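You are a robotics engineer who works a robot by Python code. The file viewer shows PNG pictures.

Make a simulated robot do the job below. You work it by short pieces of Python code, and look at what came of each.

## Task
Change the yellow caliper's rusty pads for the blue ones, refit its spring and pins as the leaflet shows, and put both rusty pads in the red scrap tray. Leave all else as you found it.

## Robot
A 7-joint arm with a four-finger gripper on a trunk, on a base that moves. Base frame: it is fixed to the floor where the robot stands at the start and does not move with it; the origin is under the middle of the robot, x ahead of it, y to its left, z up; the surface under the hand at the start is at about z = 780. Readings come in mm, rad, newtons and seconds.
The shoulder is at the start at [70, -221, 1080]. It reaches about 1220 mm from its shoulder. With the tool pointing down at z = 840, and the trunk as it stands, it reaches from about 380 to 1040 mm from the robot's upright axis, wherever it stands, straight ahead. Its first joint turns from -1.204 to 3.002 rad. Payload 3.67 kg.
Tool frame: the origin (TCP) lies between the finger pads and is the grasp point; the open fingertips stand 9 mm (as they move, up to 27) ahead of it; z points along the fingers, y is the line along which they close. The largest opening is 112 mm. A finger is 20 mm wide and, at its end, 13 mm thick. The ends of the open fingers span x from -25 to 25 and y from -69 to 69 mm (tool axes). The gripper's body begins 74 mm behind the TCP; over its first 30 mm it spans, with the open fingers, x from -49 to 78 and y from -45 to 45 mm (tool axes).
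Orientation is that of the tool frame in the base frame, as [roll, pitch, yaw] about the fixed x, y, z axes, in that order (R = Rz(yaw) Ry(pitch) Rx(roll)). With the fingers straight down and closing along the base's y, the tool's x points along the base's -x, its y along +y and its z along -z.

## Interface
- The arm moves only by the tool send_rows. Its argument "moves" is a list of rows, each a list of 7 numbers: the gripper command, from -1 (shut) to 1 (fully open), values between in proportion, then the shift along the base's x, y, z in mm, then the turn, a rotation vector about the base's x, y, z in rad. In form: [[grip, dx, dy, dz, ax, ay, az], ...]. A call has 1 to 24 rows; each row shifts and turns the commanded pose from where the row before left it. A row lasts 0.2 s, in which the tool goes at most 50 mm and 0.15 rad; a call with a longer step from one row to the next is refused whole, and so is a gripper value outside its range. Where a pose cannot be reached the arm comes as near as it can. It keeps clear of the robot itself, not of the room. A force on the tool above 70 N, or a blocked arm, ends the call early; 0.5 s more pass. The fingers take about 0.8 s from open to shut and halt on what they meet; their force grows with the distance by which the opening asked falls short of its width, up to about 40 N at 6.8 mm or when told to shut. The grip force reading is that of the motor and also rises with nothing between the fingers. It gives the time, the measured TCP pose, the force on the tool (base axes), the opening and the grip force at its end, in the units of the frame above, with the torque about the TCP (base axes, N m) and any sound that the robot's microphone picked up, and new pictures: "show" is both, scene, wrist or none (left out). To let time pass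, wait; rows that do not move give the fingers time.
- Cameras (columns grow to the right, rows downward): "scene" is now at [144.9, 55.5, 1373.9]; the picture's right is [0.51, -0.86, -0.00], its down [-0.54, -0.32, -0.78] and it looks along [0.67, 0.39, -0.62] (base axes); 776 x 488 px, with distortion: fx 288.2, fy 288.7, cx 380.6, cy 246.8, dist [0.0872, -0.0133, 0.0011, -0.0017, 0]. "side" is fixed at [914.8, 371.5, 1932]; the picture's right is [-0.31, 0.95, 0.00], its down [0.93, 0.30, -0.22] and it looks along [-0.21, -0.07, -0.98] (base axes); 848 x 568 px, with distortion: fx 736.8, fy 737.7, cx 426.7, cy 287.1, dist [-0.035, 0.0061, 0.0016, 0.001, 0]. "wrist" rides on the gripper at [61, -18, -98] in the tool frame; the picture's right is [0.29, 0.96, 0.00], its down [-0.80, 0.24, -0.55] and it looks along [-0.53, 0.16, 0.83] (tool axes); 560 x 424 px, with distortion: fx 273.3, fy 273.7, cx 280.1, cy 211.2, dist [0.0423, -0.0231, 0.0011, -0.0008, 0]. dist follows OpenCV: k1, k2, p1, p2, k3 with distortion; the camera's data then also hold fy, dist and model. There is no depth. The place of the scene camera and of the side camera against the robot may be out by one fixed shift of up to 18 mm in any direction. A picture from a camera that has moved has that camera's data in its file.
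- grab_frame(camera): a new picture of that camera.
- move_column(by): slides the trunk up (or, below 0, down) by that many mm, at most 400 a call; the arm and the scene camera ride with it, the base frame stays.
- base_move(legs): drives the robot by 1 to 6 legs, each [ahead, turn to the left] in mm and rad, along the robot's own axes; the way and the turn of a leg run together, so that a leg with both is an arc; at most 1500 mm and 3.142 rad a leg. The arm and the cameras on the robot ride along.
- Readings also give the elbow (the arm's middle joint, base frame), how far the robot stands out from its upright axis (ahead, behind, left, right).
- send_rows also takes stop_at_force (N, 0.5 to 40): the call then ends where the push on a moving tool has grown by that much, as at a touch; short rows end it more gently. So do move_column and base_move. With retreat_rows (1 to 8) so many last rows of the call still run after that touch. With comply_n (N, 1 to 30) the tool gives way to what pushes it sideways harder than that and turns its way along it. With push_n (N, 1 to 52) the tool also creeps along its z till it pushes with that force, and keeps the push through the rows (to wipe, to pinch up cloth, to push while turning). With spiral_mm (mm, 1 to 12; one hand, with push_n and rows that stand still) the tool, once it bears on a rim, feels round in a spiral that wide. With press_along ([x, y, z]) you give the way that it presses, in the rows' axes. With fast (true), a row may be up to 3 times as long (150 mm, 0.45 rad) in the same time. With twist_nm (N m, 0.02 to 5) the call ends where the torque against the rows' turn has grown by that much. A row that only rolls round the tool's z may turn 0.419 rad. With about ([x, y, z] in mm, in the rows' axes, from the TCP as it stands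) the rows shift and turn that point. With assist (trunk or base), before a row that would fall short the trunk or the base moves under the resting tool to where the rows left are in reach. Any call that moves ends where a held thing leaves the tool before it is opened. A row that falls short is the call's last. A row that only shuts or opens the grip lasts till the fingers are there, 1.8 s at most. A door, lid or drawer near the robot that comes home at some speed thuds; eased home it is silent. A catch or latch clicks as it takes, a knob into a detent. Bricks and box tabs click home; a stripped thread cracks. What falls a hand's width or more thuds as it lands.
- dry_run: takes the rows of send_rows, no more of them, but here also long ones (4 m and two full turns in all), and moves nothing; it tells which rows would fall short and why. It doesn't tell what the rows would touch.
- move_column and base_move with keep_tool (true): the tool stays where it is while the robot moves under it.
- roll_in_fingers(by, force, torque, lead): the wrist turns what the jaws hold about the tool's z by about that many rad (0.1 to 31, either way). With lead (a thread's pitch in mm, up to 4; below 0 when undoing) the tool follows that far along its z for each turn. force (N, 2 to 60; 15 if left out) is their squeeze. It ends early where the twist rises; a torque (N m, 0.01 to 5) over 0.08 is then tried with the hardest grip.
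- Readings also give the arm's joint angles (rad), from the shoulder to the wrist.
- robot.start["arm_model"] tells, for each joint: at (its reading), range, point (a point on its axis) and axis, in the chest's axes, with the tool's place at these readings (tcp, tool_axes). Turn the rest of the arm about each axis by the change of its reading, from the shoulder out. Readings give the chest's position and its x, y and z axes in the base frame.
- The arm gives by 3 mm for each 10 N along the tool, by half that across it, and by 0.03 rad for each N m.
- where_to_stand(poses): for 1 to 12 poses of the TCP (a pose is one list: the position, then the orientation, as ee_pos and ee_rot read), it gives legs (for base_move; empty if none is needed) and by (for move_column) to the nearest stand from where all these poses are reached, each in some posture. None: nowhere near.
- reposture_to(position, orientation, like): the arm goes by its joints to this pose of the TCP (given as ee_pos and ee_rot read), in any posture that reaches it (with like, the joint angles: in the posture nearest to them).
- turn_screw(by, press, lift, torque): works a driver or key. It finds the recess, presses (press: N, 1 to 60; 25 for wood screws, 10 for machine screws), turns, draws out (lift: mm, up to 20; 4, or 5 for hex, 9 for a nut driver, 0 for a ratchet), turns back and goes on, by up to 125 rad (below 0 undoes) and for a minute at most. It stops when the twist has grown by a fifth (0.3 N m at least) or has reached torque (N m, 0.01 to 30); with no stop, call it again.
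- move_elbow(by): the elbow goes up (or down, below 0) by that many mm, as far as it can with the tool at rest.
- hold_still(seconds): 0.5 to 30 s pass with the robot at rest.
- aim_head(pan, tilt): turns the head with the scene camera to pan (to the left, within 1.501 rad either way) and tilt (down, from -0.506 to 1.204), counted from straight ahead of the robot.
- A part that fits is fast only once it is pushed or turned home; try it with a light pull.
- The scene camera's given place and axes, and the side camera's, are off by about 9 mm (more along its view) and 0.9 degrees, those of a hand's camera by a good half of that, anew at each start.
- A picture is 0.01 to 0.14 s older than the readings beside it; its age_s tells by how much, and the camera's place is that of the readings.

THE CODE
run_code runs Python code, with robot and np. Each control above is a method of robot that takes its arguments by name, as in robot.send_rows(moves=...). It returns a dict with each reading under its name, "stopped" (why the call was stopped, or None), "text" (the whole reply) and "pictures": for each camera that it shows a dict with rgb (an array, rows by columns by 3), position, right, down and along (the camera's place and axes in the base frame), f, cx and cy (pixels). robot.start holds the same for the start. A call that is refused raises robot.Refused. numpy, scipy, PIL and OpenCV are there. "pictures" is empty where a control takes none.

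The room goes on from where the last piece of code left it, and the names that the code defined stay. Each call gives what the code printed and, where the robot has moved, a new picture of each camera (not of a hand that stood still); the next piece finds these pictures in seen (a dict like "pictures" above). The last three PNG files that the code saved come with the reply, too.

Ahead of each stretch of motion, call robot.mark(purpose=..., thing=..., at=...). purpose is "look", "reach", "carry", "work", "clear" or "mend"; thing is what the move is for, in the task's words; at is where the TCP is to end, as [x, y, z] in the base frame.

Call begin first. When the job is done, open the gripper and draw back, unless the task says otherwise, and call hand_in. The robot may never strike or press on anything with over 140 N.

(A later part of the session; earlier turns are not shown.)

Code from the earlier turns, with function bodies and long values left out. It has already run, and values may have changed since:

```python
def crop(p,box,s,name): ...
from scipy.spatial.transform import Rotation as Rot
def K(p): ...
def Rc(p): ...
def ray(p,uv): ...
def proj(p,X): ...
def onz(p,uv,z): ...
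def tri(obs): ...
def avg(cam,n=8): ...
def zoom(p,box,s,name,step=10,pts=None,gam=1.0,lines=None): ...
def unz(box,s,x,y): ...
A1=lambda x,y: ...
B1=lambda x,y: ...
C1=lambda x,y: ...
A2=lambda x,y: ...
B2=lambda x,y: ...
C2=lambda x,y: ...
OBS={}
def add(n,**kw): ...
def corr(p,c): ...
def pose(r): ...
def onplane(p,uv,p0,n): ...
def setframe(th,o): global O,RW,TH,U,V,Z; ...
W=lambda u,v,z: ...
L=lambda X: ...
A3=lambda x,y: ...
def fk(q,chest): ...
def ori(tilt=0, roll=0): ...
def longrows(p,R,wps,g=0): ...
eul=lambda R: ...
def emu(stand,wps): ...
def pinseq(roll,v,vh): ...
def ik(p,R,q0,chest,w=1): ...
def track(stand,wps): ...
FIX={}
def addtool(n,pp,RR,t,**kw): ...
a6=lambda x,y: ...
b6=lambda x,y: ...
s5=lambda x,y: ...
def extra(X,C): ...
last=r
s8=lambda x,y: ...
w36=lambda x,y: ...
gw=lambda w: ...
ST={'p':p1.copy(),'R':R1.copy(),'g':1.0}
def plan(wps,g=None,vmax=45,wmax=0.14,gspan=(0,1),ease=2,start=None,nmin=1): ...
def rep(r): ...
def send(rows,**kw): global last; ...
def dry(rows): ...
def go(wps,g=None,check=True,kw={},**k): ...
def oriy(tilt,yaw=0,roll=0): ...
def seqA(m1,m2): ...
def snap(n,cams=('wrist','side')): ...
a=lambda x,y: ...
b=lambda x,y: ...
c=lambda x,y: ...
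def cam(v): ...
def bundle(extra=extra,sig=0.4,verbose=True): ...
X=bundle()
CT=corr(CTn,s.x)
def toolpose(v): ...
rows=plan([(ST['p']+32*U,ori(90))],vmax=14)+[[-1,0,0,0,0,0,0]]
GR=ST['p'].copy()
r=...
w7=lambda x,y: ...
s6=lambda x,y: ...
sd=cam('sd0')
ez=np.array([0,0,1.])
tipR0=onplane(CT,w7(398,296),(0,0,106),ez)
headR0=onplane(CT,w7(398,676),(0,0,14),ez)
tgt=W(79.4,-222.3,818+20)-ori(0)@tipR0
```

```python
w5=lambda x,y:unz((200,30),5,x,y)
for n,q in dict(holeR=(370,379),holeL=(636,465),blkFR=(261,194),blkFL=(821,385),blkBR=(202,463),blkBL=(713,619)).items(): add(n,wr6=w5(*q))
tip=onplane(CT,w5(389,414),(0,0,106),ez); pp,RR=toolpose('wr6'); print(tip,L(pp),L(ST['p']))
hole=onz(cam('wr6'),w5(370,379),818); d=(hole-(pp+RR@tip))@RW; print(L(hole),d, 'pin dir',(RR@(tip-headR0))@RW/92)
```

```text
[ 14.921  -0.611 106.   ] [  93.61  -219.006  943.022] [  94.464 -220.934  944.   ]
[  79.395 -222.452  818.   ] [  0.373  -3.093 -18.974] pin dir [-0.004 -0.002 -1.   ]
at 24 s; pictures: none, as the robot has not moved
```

```python
q=ST['p']+0.4*U-2.8*V
robot.mark(purpose='carry',thing="right pin",at=(q-52*Z).tolist())
rows=plan([(q-10*Z,ori(0)),(q-58*Z,ori(0))],vmax=4,ease=0)
r=send(rows,stop_at_force=3); print(r['text'][:300]); snap(7,('wrist',))
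zoom(wr7,(200,30,400,200),5,'a.png',gam=0.7)
```

```text
t 27.7 stop stopped in row 15: the force on the tool changed by as much as was asked; the commanded pose now lies on the row's line, as far along as the tool got | L [  94.2 -224.6  890.4] err [-0.7 -0.9  4.4] rot err mrad [ 0. -2. -1.] F [ 0.3  1.1 -1. ] T [ 0.14 -0.01 -0.05] w 13.9 gf 39.4 q [1.916, 0.424, 0.405, 0.967, -0.611, -1.056, -0.087] elb [-335. -166. 1319.]
    {"joints allow a turn about the tool's z of": [3.665, -2.967], 'stopped in row 15': "the force on the tool changed by as much as was asked; the commanded pose now lies on the row's line, as far along as the tool got"}
clock: 27.7
ee_pos: [887.4, 60.0, 890.4]
ee_rot: [-3.142, 0.002, -2.769]
ft_force: [-0.1, 1.1, -1.0]
wrist_torque: [0.13, 0.04, -0.05]
width: 13.9
finger_force: 39.4
joint angles: [1.916, 0.424, 0.405, 0.967, -0.611, -1.056, -0.087]
elbow: [466.1, -41.5, 1319.2]
joints allow a turn about the tool's
at 28 s; pictures: scene, wrist, side, a.png
```

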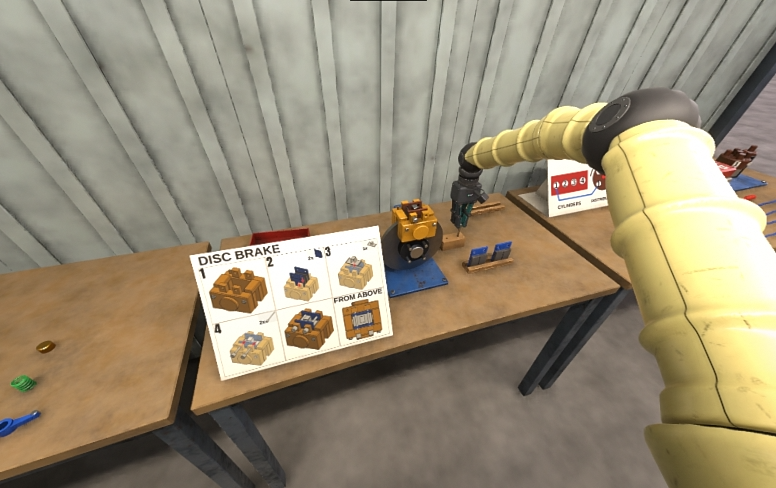

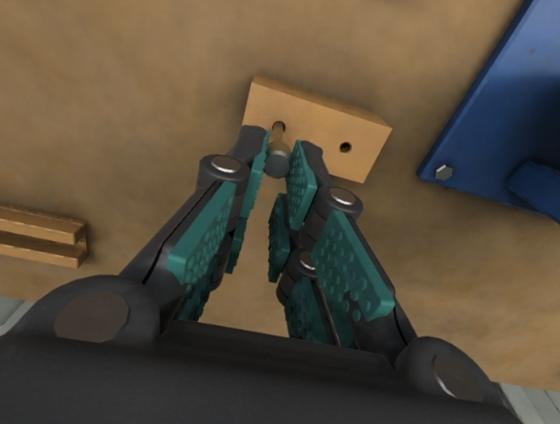

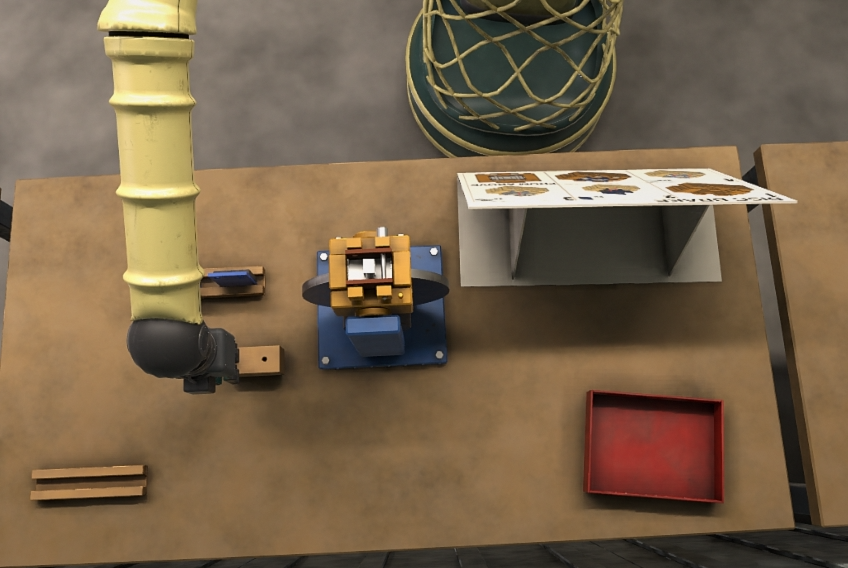

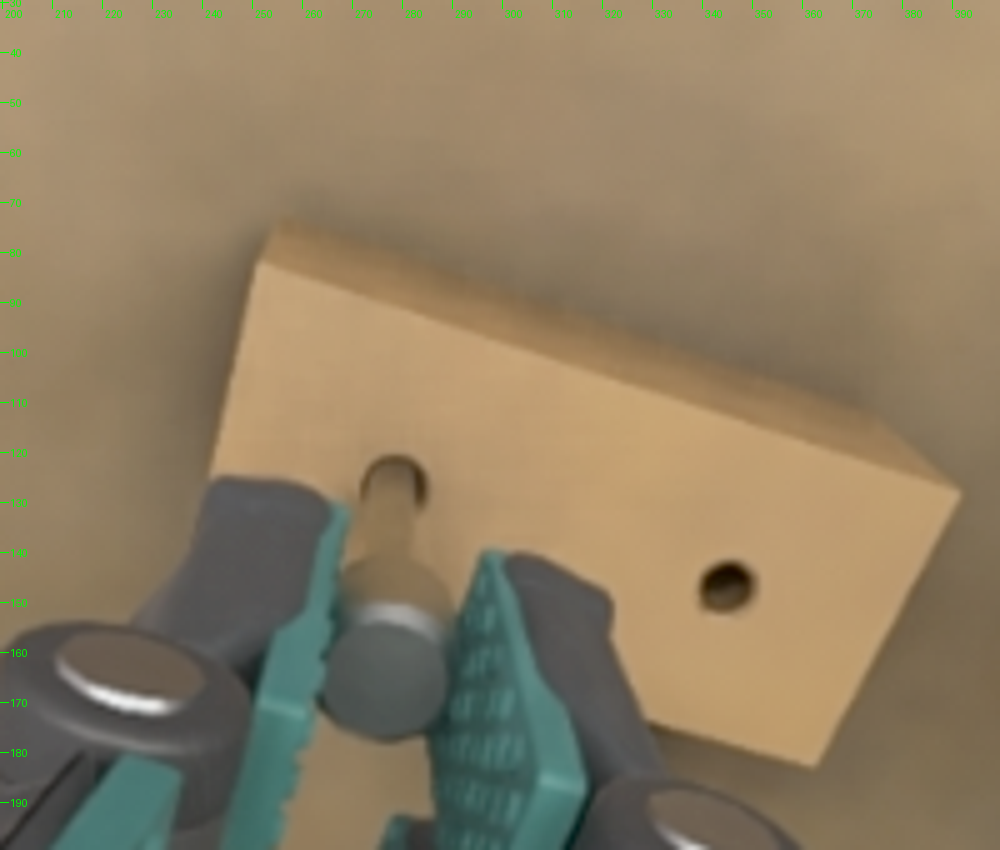

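```python
import re
ST['p']=np.r_[q[:2],890.4]; ST['R']=ori(0); PARK_R=ST['p'].copy()
def send(rows,**kw):
    global last
    for i in range(0,len(rows),24):
        ch=rows[i:i+24]; r=robot.send_rows(moves=ch,**kw); last=r
        m=re.search(r'row (\d+)',r['stopped'] or ''); k=int(m.group(1)) if m else 99
        for j,x in enumerate(ch,1):
            f=1; d=np.array(x[1:4])
            if j==k and d@d>0: f=(pose(r)[0]-ST['p'])@d/(d@d)
            ST['p']=ST['p']+d*f; ST['R']=Rot.from_rotvec(np.array(x[4:])*np.clip(f,0,1)).as_matrix()@ST['R']; ST['g']=x[0]
            if j==k: break
        r.pop("joints allow a turn about the tool's z of",None); rep(r)
        if r['stopped']: break
    return r
def grip(w):
    g=gw(w); ST['g']=g; return [[g,0,0,0,0,0,0]]
for n,qq in dict(holeL=(727,586),blkFR=(257,261),blkFL=(963,491),blkBL=(816,768)).items(): add(n,wr7=w5(*qq))
robot.mark(purpose='clear',thing="right pin",at=(PARK_R+35*Z).tolist())
send(grip(27)+plan([(PARK_R+30*Z,ori(0))],vmax=20,ease=1)); snap(8,('wrist',))
GL=GR+36*V
robot.mark(purpose='reach',thing="left pin",at=GL.tolist())
go([(PARK_R+75*Z-25*U,ori(7)),(W(-70,-170,1030),ori(45)),(W(-130,-30,1042),ori(80)),(GL-30*U,ori(90))],vmax=45,wmax=0.14)
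snap(9)
zoom(wr8,(200,30,400,200),5,'a.png',gam=0.7)
zoom(wr9,(150,20,390,220),5,'b.png',gam=0.7,pts=proj(cam('wr9'),[X[n] for n in ('headL','cbL','cbR')]))
pp,RR=toolpose('wr9'); print(L(pp),'head in tool',RR.T@(X['headL']-pp))
```

```text
t 29.2 stop None | L [  92.6 -222.6  919.4] err [-2.3  1.1 -1. ] rot err mrad [ 0. -3. -1.] F [ 0.9 -0.4  0.2] T [0.03 0.01 0.03] w 26.6 gf 0.1 q [1.955, 0.422, 0.398, 0.977, -0.604, -1.08, -0.086] elb [-342. -163. 1340.]
t 32.5 stop None | L [ -96.5   18.1 1042.1] err [-0.7  0.1  3.1] rot err mrad [-0.  3.  1.] F [0.4 0.9 1.2] T [-0.    0.02  0.  ] w 26.6 gf 0.0 q [2.33, 0.096, 0.009, 2.302, -0.222, 1.527, -0.066] elb [-371.   -6. 1522.]
[ -97.304   18.973 1040.976] head in tool [16.09  -1.036 44.513]
at 33 s; pictures: scene, wrist, side, a.png, b.png
```

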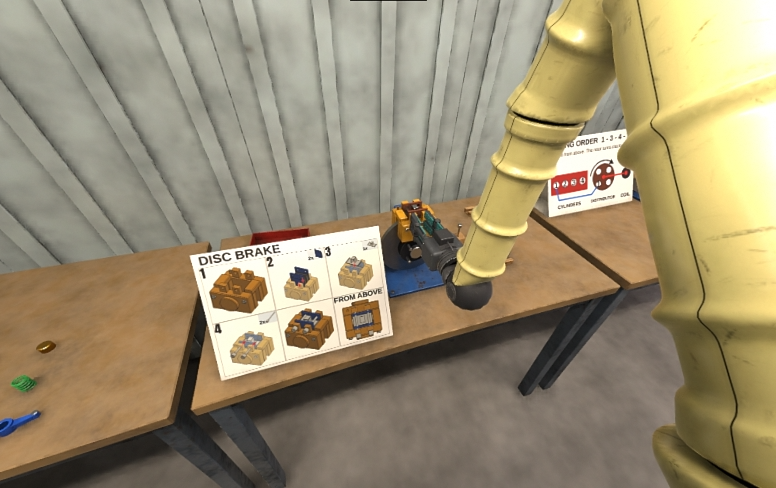

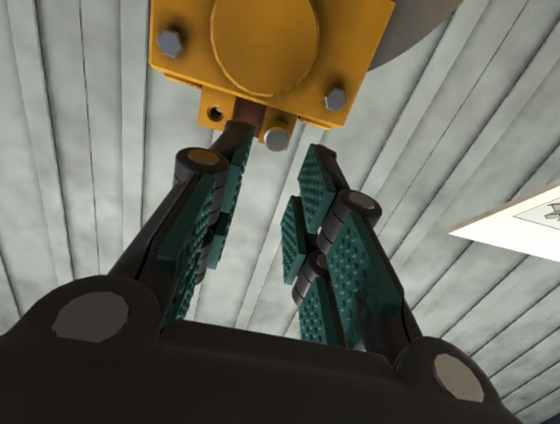

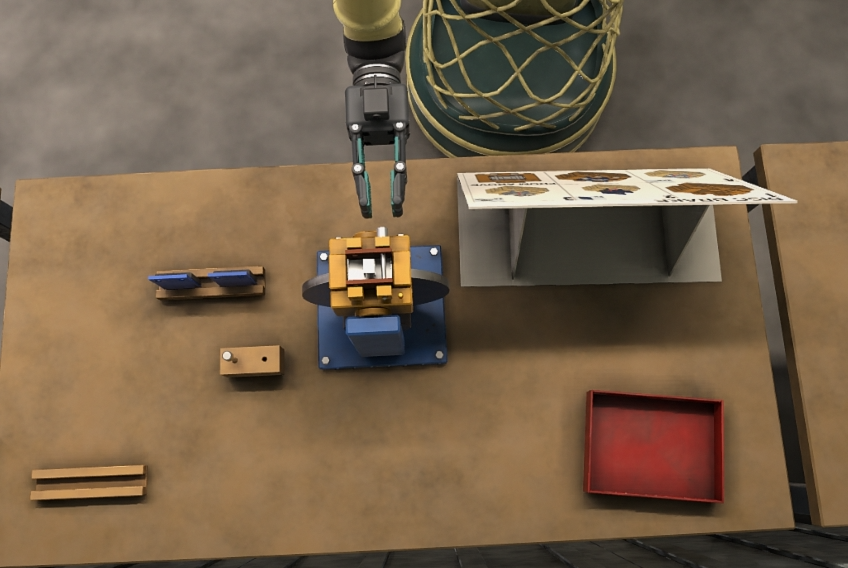

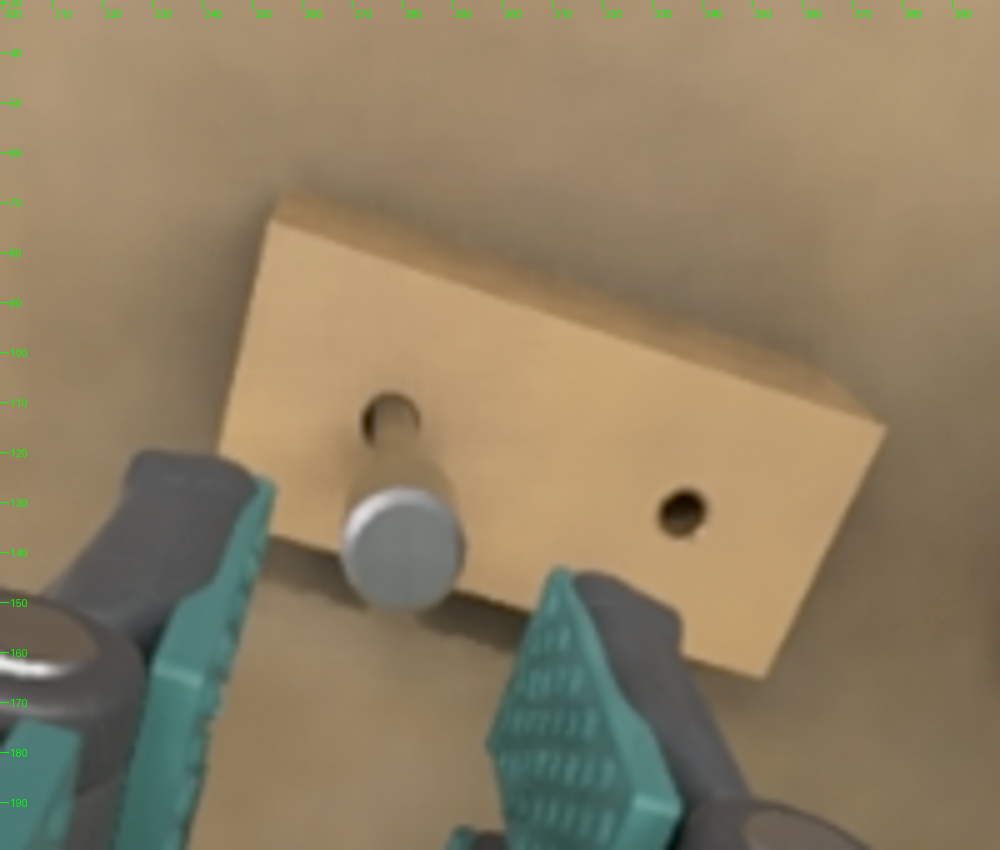

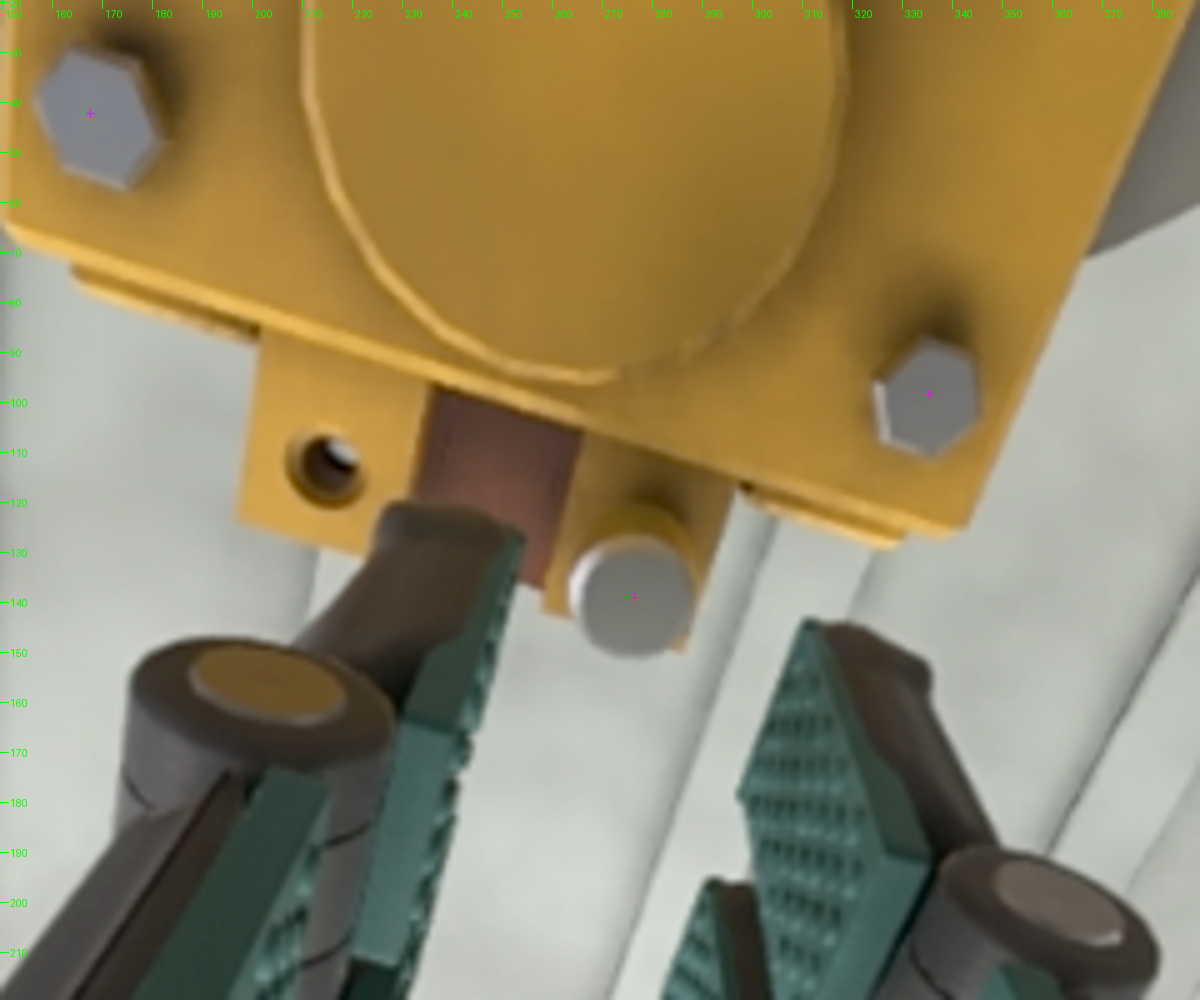

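```python
b=lambda x,y:unz((150,20),5,x,y)
add('cbR',wr9=b(99,118)); add('cbL',wr9=b(930,398)); add('headL',wr9=b(634,598),wr5=w7(712,403)); add('lugholeR',wr9=b(326,466),wr5=w7(393,268))
for n,qq in dict(holeL=(683,512),blkFR=(272,219),blkFL=(889,428),blkBL=(766,679)).items(): add(n,wr8=w5(*qq))
GL=GL-0.7*V-0.3*Z
robot.mark(purpose='reach',thing="left pin",at=GL.tolist())
r=send(plan([(GL,ori(90))],vmax=14)+grip(0))
if 12<r['width']<15 and np.linalg.norm(r['ft_force'])<6:
    robot.mark(purpose='work',thing="left pin",at=(GL-92*U).tolist())
    send(plan([(GL-92*U,ori(90))],vmax=11,ease=2))
snap(10)
zoom(wr10,(220,70,360,210),7,'a.png',gam=0.7)
zoom(sd10,(315,130,425,310),6,'b.png',gam=0.8)
```

```text
t 34.1 stop None | L [ -64.9   17.8 1039.6] err [0.8 0.5 0.9] rot err mrad [ 2.  5. -1.] F [ 0.5 -0.9 -0.6] T [-0.   -0.01 -0.05] w 14.2 gf 39.3 q [2.314, 0.089, 0.023, 2.234, -0.211, 1.473, -0.058] elb [-368.   -2. 1514.]
t 36.6 stop None | L [-157.    16.8 1039.2] err [ 0.7 -0.5  0.5] rot err mrad [ 0.  2. -3.] F [ 0.1 -0.5 -0.5] T [ 0.02  0.   -0.02] w 14.2 gf 40.3 q [2.33, 0.112, -0.016, 2.426, -0.25, 1.651, -0.087] elb [-378.  -14. 1519.]
    {'heard': 'pop'}
at 37 s; pictures: scene, wrist, side, a.png, b.png
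```

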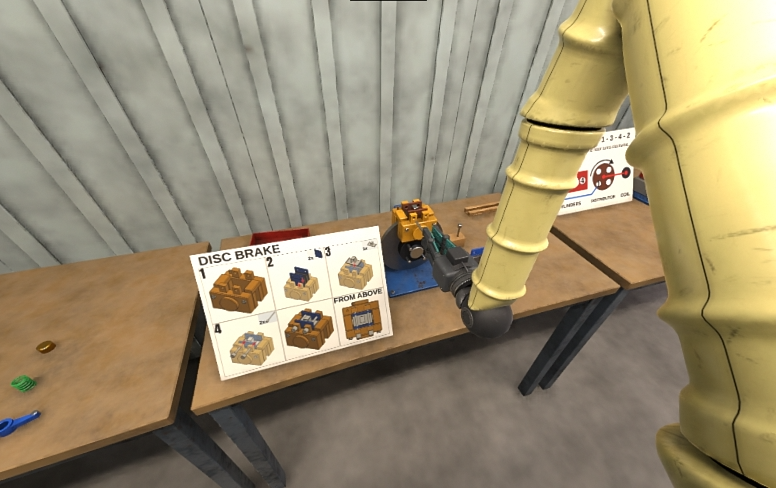

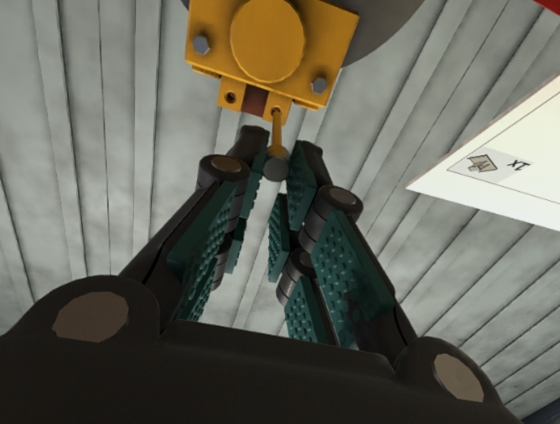

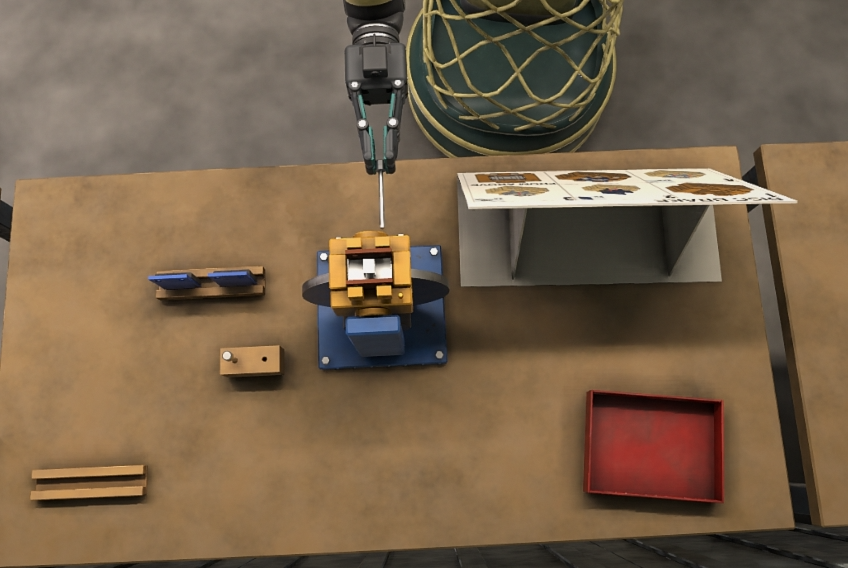

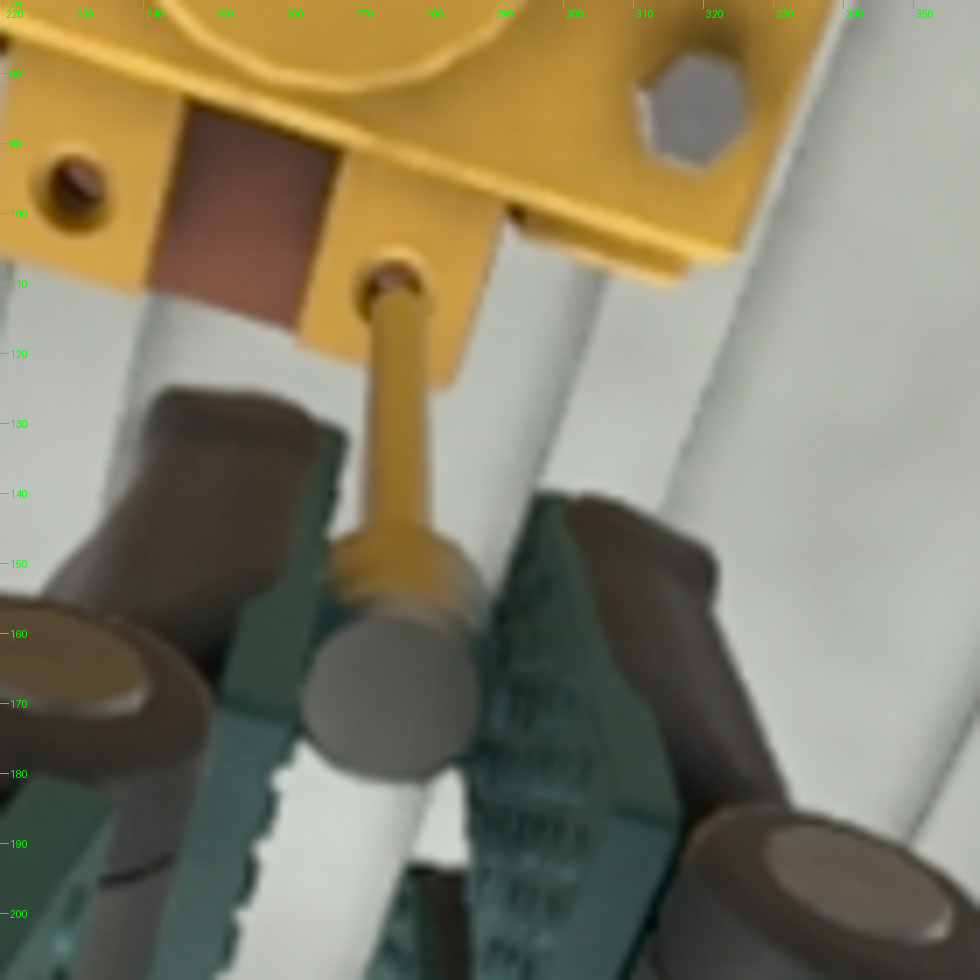

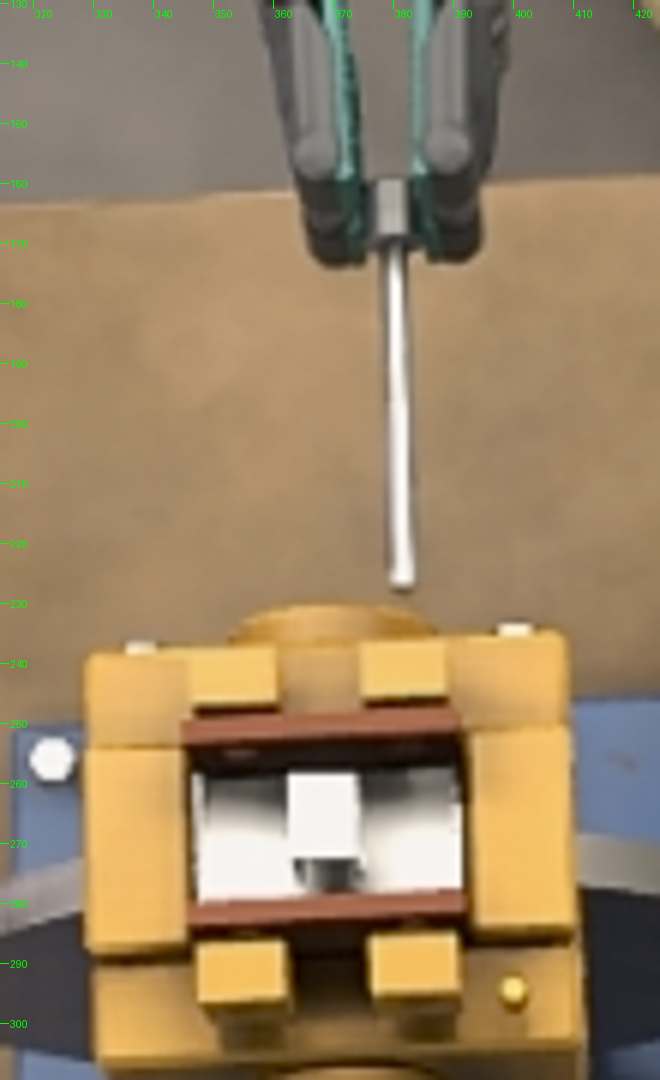

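```python
add('lugholeR',wr10=w7(74,188)); add('lugholeL',wr10=w7(393,285)); add('cbL',wr10=w7(697,108))
tipL0=onplane(CT,w7(399,313),(0,0,106),ez); headL0=onplane(CT,w7(391,697),(0,0,14),ez); print(tipL0,headL0)
tgt=W(79.3,-177.4-1.0,818+15)-ori(0)@tipL0
robot.mark(purpose='carry',thing="left pin",at=(tgt-48*Z).tolist())
go([(W(-163,-75,1050),ori(74)),(W(-70,-172,1030),ori(42)),(tgt+28*Z-20*U,ori(7)),(tgt,ori(0))],vmax=42,wmax=0.135)
snap(11,('wrist',))
zoom(wr11,(220,70,360,210),7,'a.png',gam=0.9,pts=proj(cam('wr11'),[X['holeL']]))
pp,RR=toolpose('wr11'); print((X['holeL']-(pp+RR@tipL0))@RW)
```

```text
[ 13.469  -0.786 106.   ] [12.689 -0.178 14.   ]
t 40.1 stop None | L [  91.  -178.1  940.3] err [-1.8 -0.5  1.3] rot err mrad [-4. -5.  2.] F [-0.4  0.5 -0.2] T [-0.01 -0.01  0.03] w 14.2 gf 39.5 q [2.005, 0.417, 0.442, 1.07, -0.665, -1.077, 0.009] elb [-344. -157. 1363.]
[  1.095   1.049 -16.411]
at 40 s; pictures: scene, wrist, side, a.png
```

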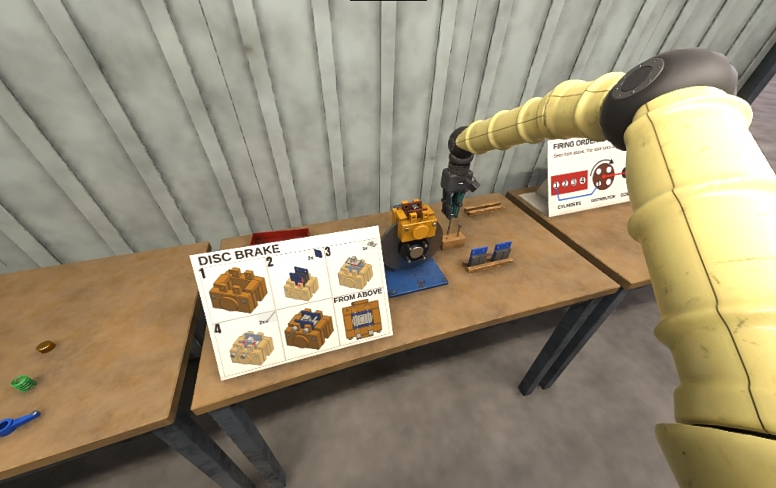

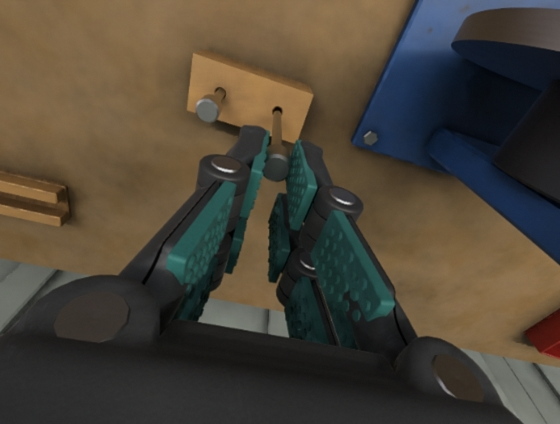

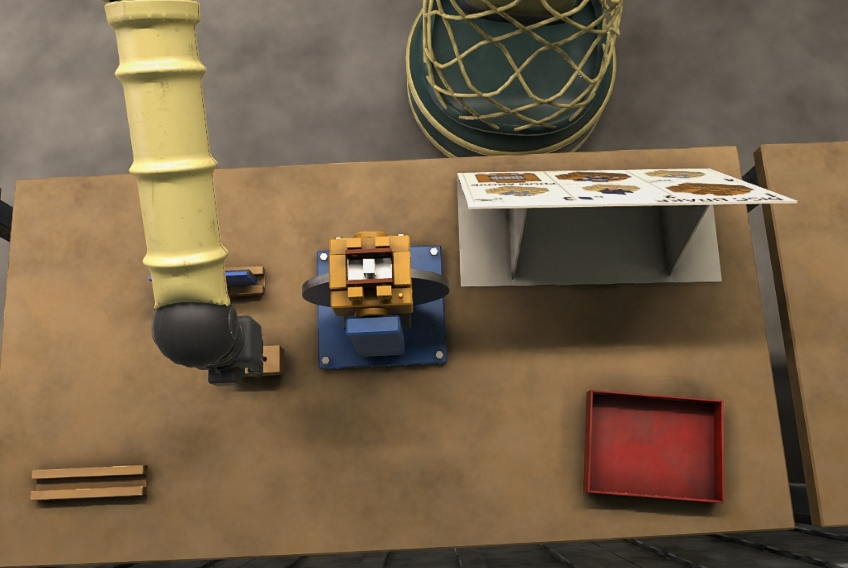

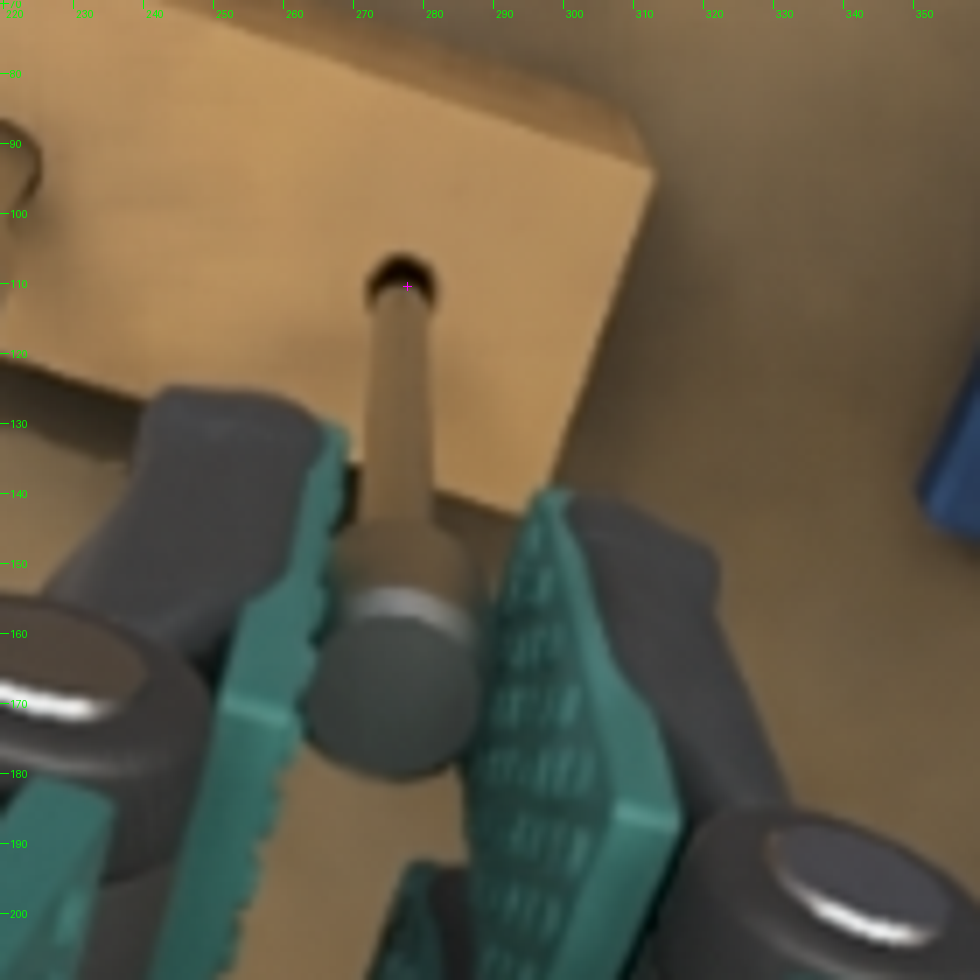

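```python
add('holeL',wr11=w7(401,288)); add('blkFL',wr11=w7(659,172))
q=ST['p']+1.2*U+0.3*V
r=send(plan([(q-8*Z,ori(0)),(np.r_[q[:2],889.5],ori(0))],vmax=4.5,ease=0),stop_at_force=3)
print(L(ST['p']))
```

```text
t 43.5 stop None | L [  93.5 -176.9  890.8] err [-0.5  0.4  1.3] rot err mrad [-4.  1.  4.] F [-0.3 -1.6 -1.4] T [-0.17 -0.1   0.02] w 14.2 gf 39.6 q [1.936, 0.41, 0.45, 1.044, -0.677, -1.038, 0.009] elb [-336. -156. 1327.]
[  93.969 -177.314  889.5  ]
at 43 s; pictures: scene, wrist, side
```

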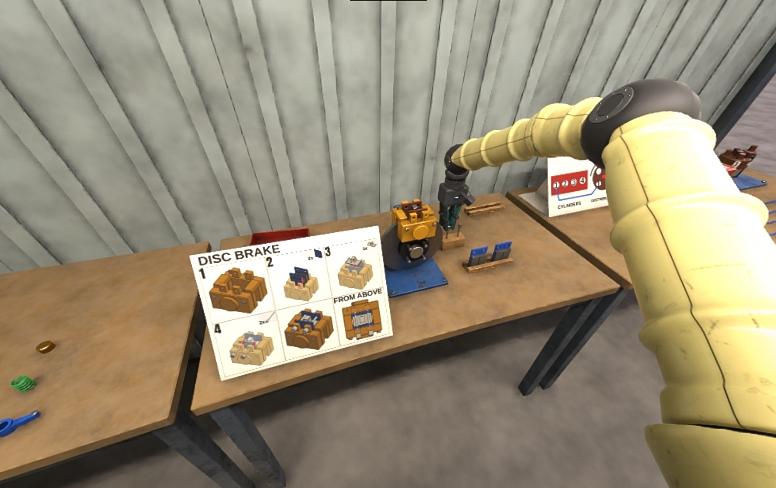

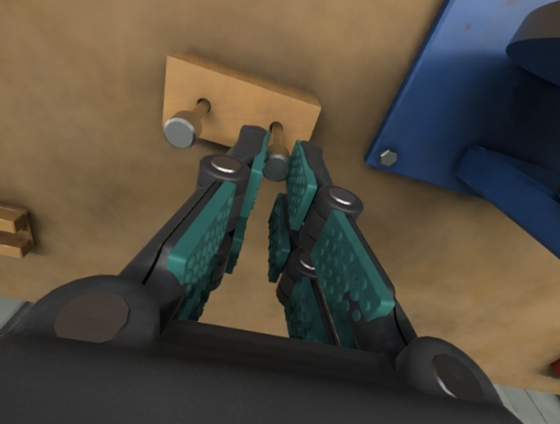

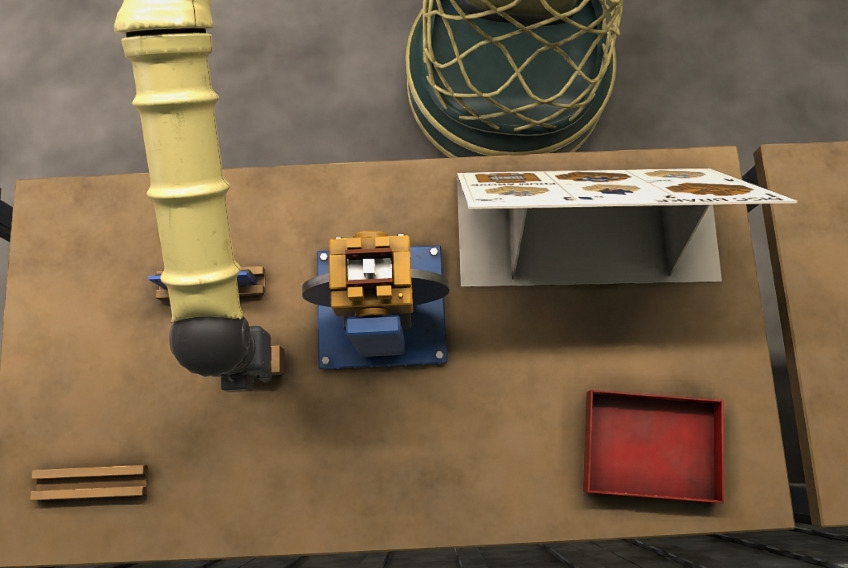

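```python
PARK_L=ST['p'].copy()
robot.mark(purpose='clear',thing="left pin",at=(PARK_L+30*Z).tolist())
send(grip(25))
SG=W(-7.8,0,1024)-ori(30)@np.array([25,0,27.]); print(L(SG))
robot.mark(purpose='reach',thing="spring",at=SG.tolist())
go([(PARK_L+35*Z,ori(0)),(W(80,-168,1010),ori(8)),(W(40,-100,1090),ori(20)),(SG+30*Z,ori(30))],vmax=45)
snap(12)
zoom(wr12,(170,20,400,220),5,'a.png',gam=0.7,pts=proj(cam('wr12'),[X[n] for n in X if n not in FIX]))
zoom(sd12,(315,190,425,320),8,'b.png',gam=0.8)
pp,RR=toolpose('wr12'); print(L(pp),L(pp+RR@[25,0,27]))
```

```text
t 44.1 stop None | L [  95.1 -175.7  891.3] err [1.2 1.6 1.8] rot err mrad [-4.  1.  4.] F [0.1 0.4 1.2] T [0.01 0.02 0.  ] w 24.6 gf 0.1 q [1.936, 0.41, 0.45, 1.044, -0.677, -1.038, 0.01] elb [-333. -155. 1331.]
    {'mean force': [0.49, -0.44, -0.16]}
[   0.351    0.    1059.883]
t 46.7 stop None | L [  -1.3   -0.3 1089.7] err [-1.7 -0.3 -0.2] rot err mrad [ 1.  2. -2.] F [-0.4  0.1  0.6] T [-0.03  0.    0.01] w 24.6 gf 0.1 q [2.548, 0.286, 0.244, 1.841, -0.916, -0.342, 0.609] elb [-475.  -79. 1585.]
[  -1.325    1.053 1090.155] [  -9.613    1.089 1054.304]
at 47 s; pictures: scene, wrist, side, a.png, b.png
```

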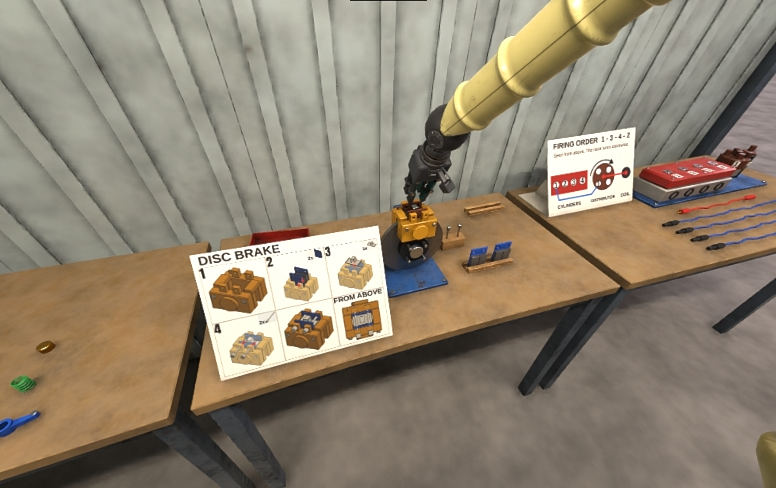

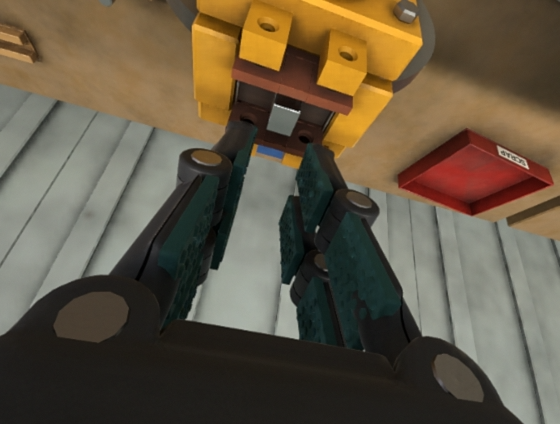

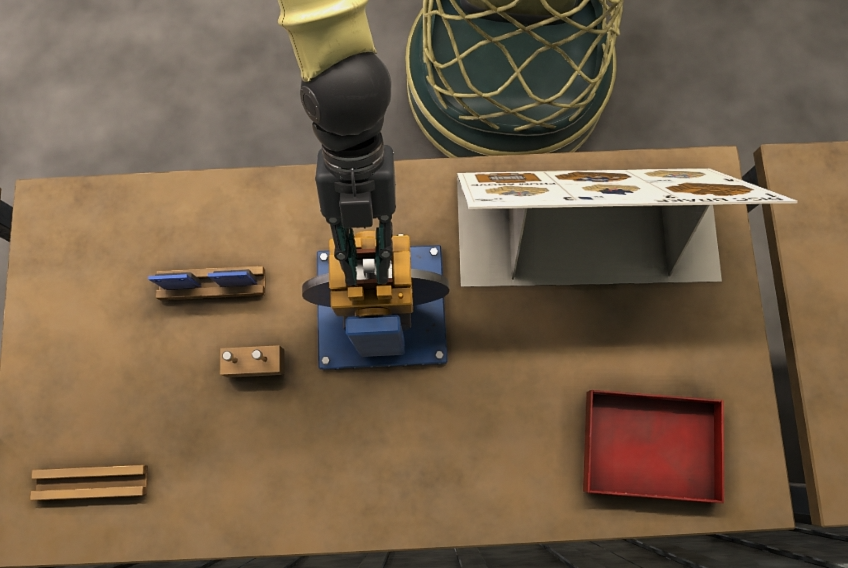

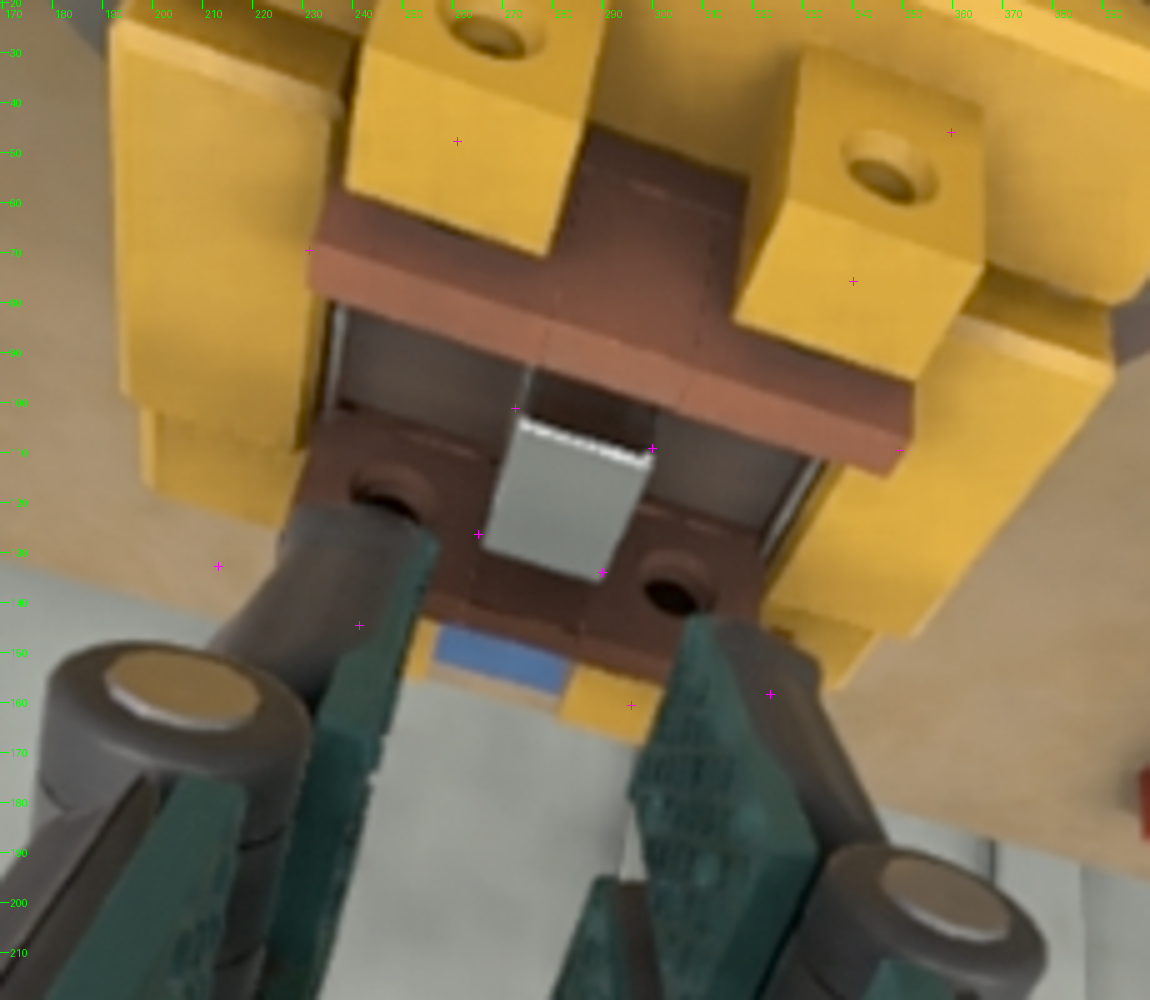

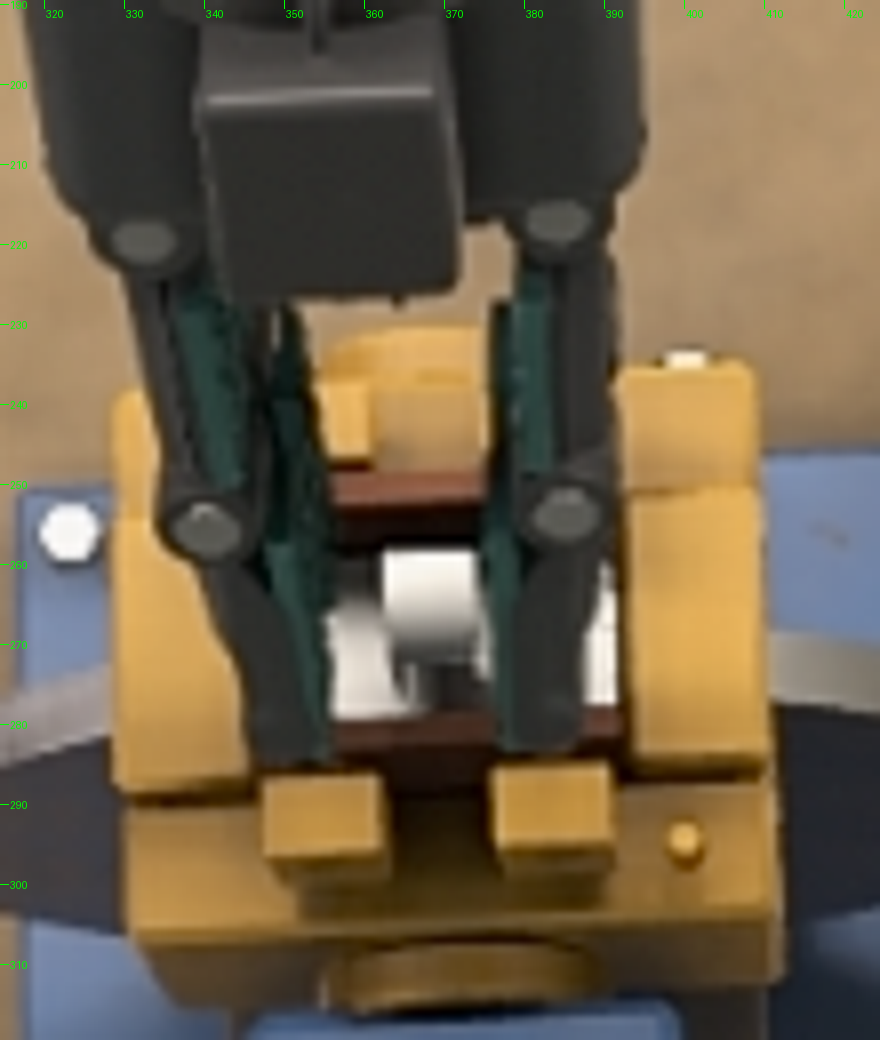

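```python
b=lambda x,y:unz((170,20),5,x,y)
for n,qq in dict(lugFR=(459,156),lugFL=(854,293),knobFR=(519,420),knobFL=(655,460),knobBL=(600,582),knobBR=(481,547),padF_R=(309,268),padF_L=(901,454),lugholeL=(888,168)).items(): add(n,wr12=b(*qq))
add('trayFR',wr12=(466,128.7),sd0=(588,391),wr1=w36(989,524)); add('trayBR',wr12=(398,178.5),sd0=(585,492),wr1=w36(943,667)); add('trayFL',wr12=(553.5,184),sd0=(723.3,400.5),wr1=w36(1237,578)); add('trayBL',wr12=(474,215),sd0=(723.5,503),wr1=w36(1172,713))
X=bundle(verbose=False)
for n in X:
    if n not in FIX: print(n,L(X[n]).round(1),max(np.abs(proj(cam(v),X[n])[0]-uv).max() for v,uv in OBS[n].items()).round(1))
c12=cam('wr12'); zp=X['padF_L'][2]
for n,qq in [('padF in',(308,290)),('padF in',(890,476)),('padF out',(310,246)),('padF out',(913,432)),('padB in',(425,591)),('padB in',(675,655)),('padB out',(415,617)),('padB out',(665,685))]: print(n,L(onz(c12,b(*qq),zp)).round(1))
for n,qq in [('spr rear',(340,402)),('spr rear',(500,457)),('spr rear',(636,500)),('spr rear',(762,530)),('end',(328,405)),('end',(762,553))]: print(n,L(onplane(c12,b(*qq),W(15.5,0,0),U)).round(1))
print('padB hole',[L(onplane(c12,b(*qq),W(17,0,0),U)).round(1) for qq in [(638,575),(718,590),(678,548),(675,616)]])
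pp,RR=toolpose('wr12'); print(L(pp),L(pp+RR@[25,0,27]),L(ST['p']))
```

```text
scene [-9.1 -2.7 10.7] [ 8.8 -1.   6.5]
side [7.9 4.3 4.4] [-8.1  3.4  7.6]
wrist [ 5.2  0.7 -2.4] [-3.5 -4.3  1.9]
sc0 [ 0.2 -0.1  0.3] [ 0.4 -0.  -0.1]
wr0 [-1.   0.6  0.1] [-2.6 -1.3 -0.4]
sc1 [-0.2  0.1 -0.2] [ 0.4 -0.1  0.8]
wr1 [-0.  0.  0.] [ 0.1 -0.1  0.2]
wr2 [-0.1  0.3  0.1] [1.  0.  0.5]
wr3 [ 0.3 -0.   0.2] [ 0.1 -0.3 -0.4]
wr5 [-0.   0.3  0.1] [0.8 0.1 0.1]
wr6 [-0.4 -0.1  0. ] [-0.3  0.8  0.5]
wr7 [1.  0.4 0. ] [ 0.7 -1.  -0.7]
wr8 [-0.2  0.1 -0. ] [0.2 0.3 0.2]
wr9 [-0.1  0.1 -0.1] [0.1 0.2 0.2]
wr10 [ 0.3 -1.  -0.2] [-1.8 -0.7 -0.4]
wr11 [-0.1 -0.2 -0. ] [-0.4  0.1  0.1]
wr12 [-0.2 -0.6 -0.1] [-0.7  0.6 -0.2]
boltFL [-83.8  87.6 793.7] 0.3
boltFR [-83.7 -88.7 793.7] 0.6
calFTR [ -45.3  -51.7 1009. ] 0.2
nip [  35.8   37.9 1022.1] 0.1
lugFL [ -31.9   18.  1033.5] 0.3
lugFR [ -31.6  -18.  1033.3] 0.2
lugBL [  32.    17.8 1033.5] 0.1
lugBR [  31.9  -18.  1033.3] 0.1
holeL [  79.3 -178.1  817. ] 0.2
holeR [  79.4 -223.   816.5] 0.2
blkFL [  59.6 -154.8  816.6] 0.3
blkFR [  59.4 -245.5  817.4] 0.4
blkBL [  99.9 -154.9  816.8] 0.5
blkBR [  99.7 -245.5  816.8] 0.2
padLl [ -45.  -195.3  859.9] 0.2
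padLr [ -44.9 -254.4  860.3] 0.4
padRl [ -45.1 -285.5  859.8] 0.5
padRr [ -45.3 -344.8  859.9] 0.2
rackFL [ -71.8 -184.9  796.8] 0.7
rackFR [ -72.1 -355.1  796.6] 0.4
boltBL [ 82.5  87.9 792.3] 0.2
headR [ -53.2  -18.2 1025. ] 0.2
headL [ -53.    17.8 1024.8] 0.4
cbL [-51.2  40.6 997.2] 0.3
cbR [-50.6 -41.2 997.4] 0.4
knobFL [  -9.2    7.2 1035.1] 0.3
knobFR [  -9.3   -7.1 1035.7] 0.2
knobBL [   9.1    7.  1035.5] 0.3
knobBR [   8.9   -7.1 1035.7] 0.4
padF_L [ -19.7   29.  1036.3] 0.6
padF_R [ -18.8  -28.8 1036.1] 0.3
lugholeR [ -40.3  -18.  1024.7] 0.7
lugholeL [ -38.1   17.7 1025.2] 0.4
trayFR [150.3 314.4 781.2] 5.3
trayBR [298.6 294.9 789.9] 3.3
trayFL [175.7 511.6 810. ] 1.2
trayBL [322.8 494.1 807.8] 1.7
padF in [ -16.6  -28.7 1036.3]
padF in [ -17.1   29.2 1036.3]
padF out [ -21.1  -29.  1036.3]
padF out [ -22.6   28.7 1036.3]
padB in [  17.8  -11.8 1036.3]
padB in [  16.3   18.5 1036.3]
padB out [  22.7  -12.1 1036.3]
padB out [  21.9   19.2 1036.3]
spr rear [  15.5  -26.8 1014.1]
spr rear [  15.5   -6.8 1014.8]
spr rear [  15.5   10.7 1014.9]
spr rear [  15.5   27.4 1013.3]
end [  15.5  -28.  1015.2]
end [  15.5   27.7 1017.1]
padB hole [array([  17. ,   12.7, 1025.2]), array([  17. ,   23. , 1023.7]), array([  17. ,   17.3, 1019. ]), array([  17. ,   18. , 1029.8])]
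[  -2.227    0.498 1089.984] [ -10.566    0.579 1054.144] [   0.351    0.    1089.883]
at 47 s; pictures: none, as the robot has not moved
```

```python
del OBS['trayFR'],OBS['trayBR']
SG=ST['p']+2.4*U-0.7*V-30*Z
r=send(plan([(SG+16*Z,ori(30)),(SG,ori(30))],vmax=5,ease=0),stop_at_force=4)
if not r['stopped']: send(grip(0))
snap(13)
zoom(wr13,(170,20,400,220),5,'a.png',gam=0.7)
pp,RR=toolpose('wr13'); print(L(pp),L(pp+RR@[25,0,27]),L(ST['p']))
```

```text
t 48.6 stop None | L [   3.4    0.6 1060.1] err [0.6 1.3 0.2] rot err mrad [ 2.  4. -1.] F [-0.3 -1.1  0.5] T [ 0.01  0.01 -0.01] w 24.6 gf 0.0 q [2.51, 0.253, 0.216, 1.84, -0.923, -0.281, 0.63] elb [-457.  -67. 1576.]
t 49.2 stop None | L [   3.3    0.7 1060.2] err [0.6 1.4 0.3] rot err mrad [ 1.  4. -2.] F [-0.1 -1.1 -0.5] T [-0.02 -0.01  0.02] w 13.9 gf 39.7 q [2.51, 0.253, 0.216, 1.84, -0.923, -0.281, 0.63] elb [-457.  -67. 1576.]
    {'mean force': [-0.2, -0.73, 0.18]}
[   1.284    1.609 1060.337] [  -7.014    1.726 1024.488] [   2.751   -0.7   1059.883]
at 49 s; pictures: scene, wrist, side, a.png
```

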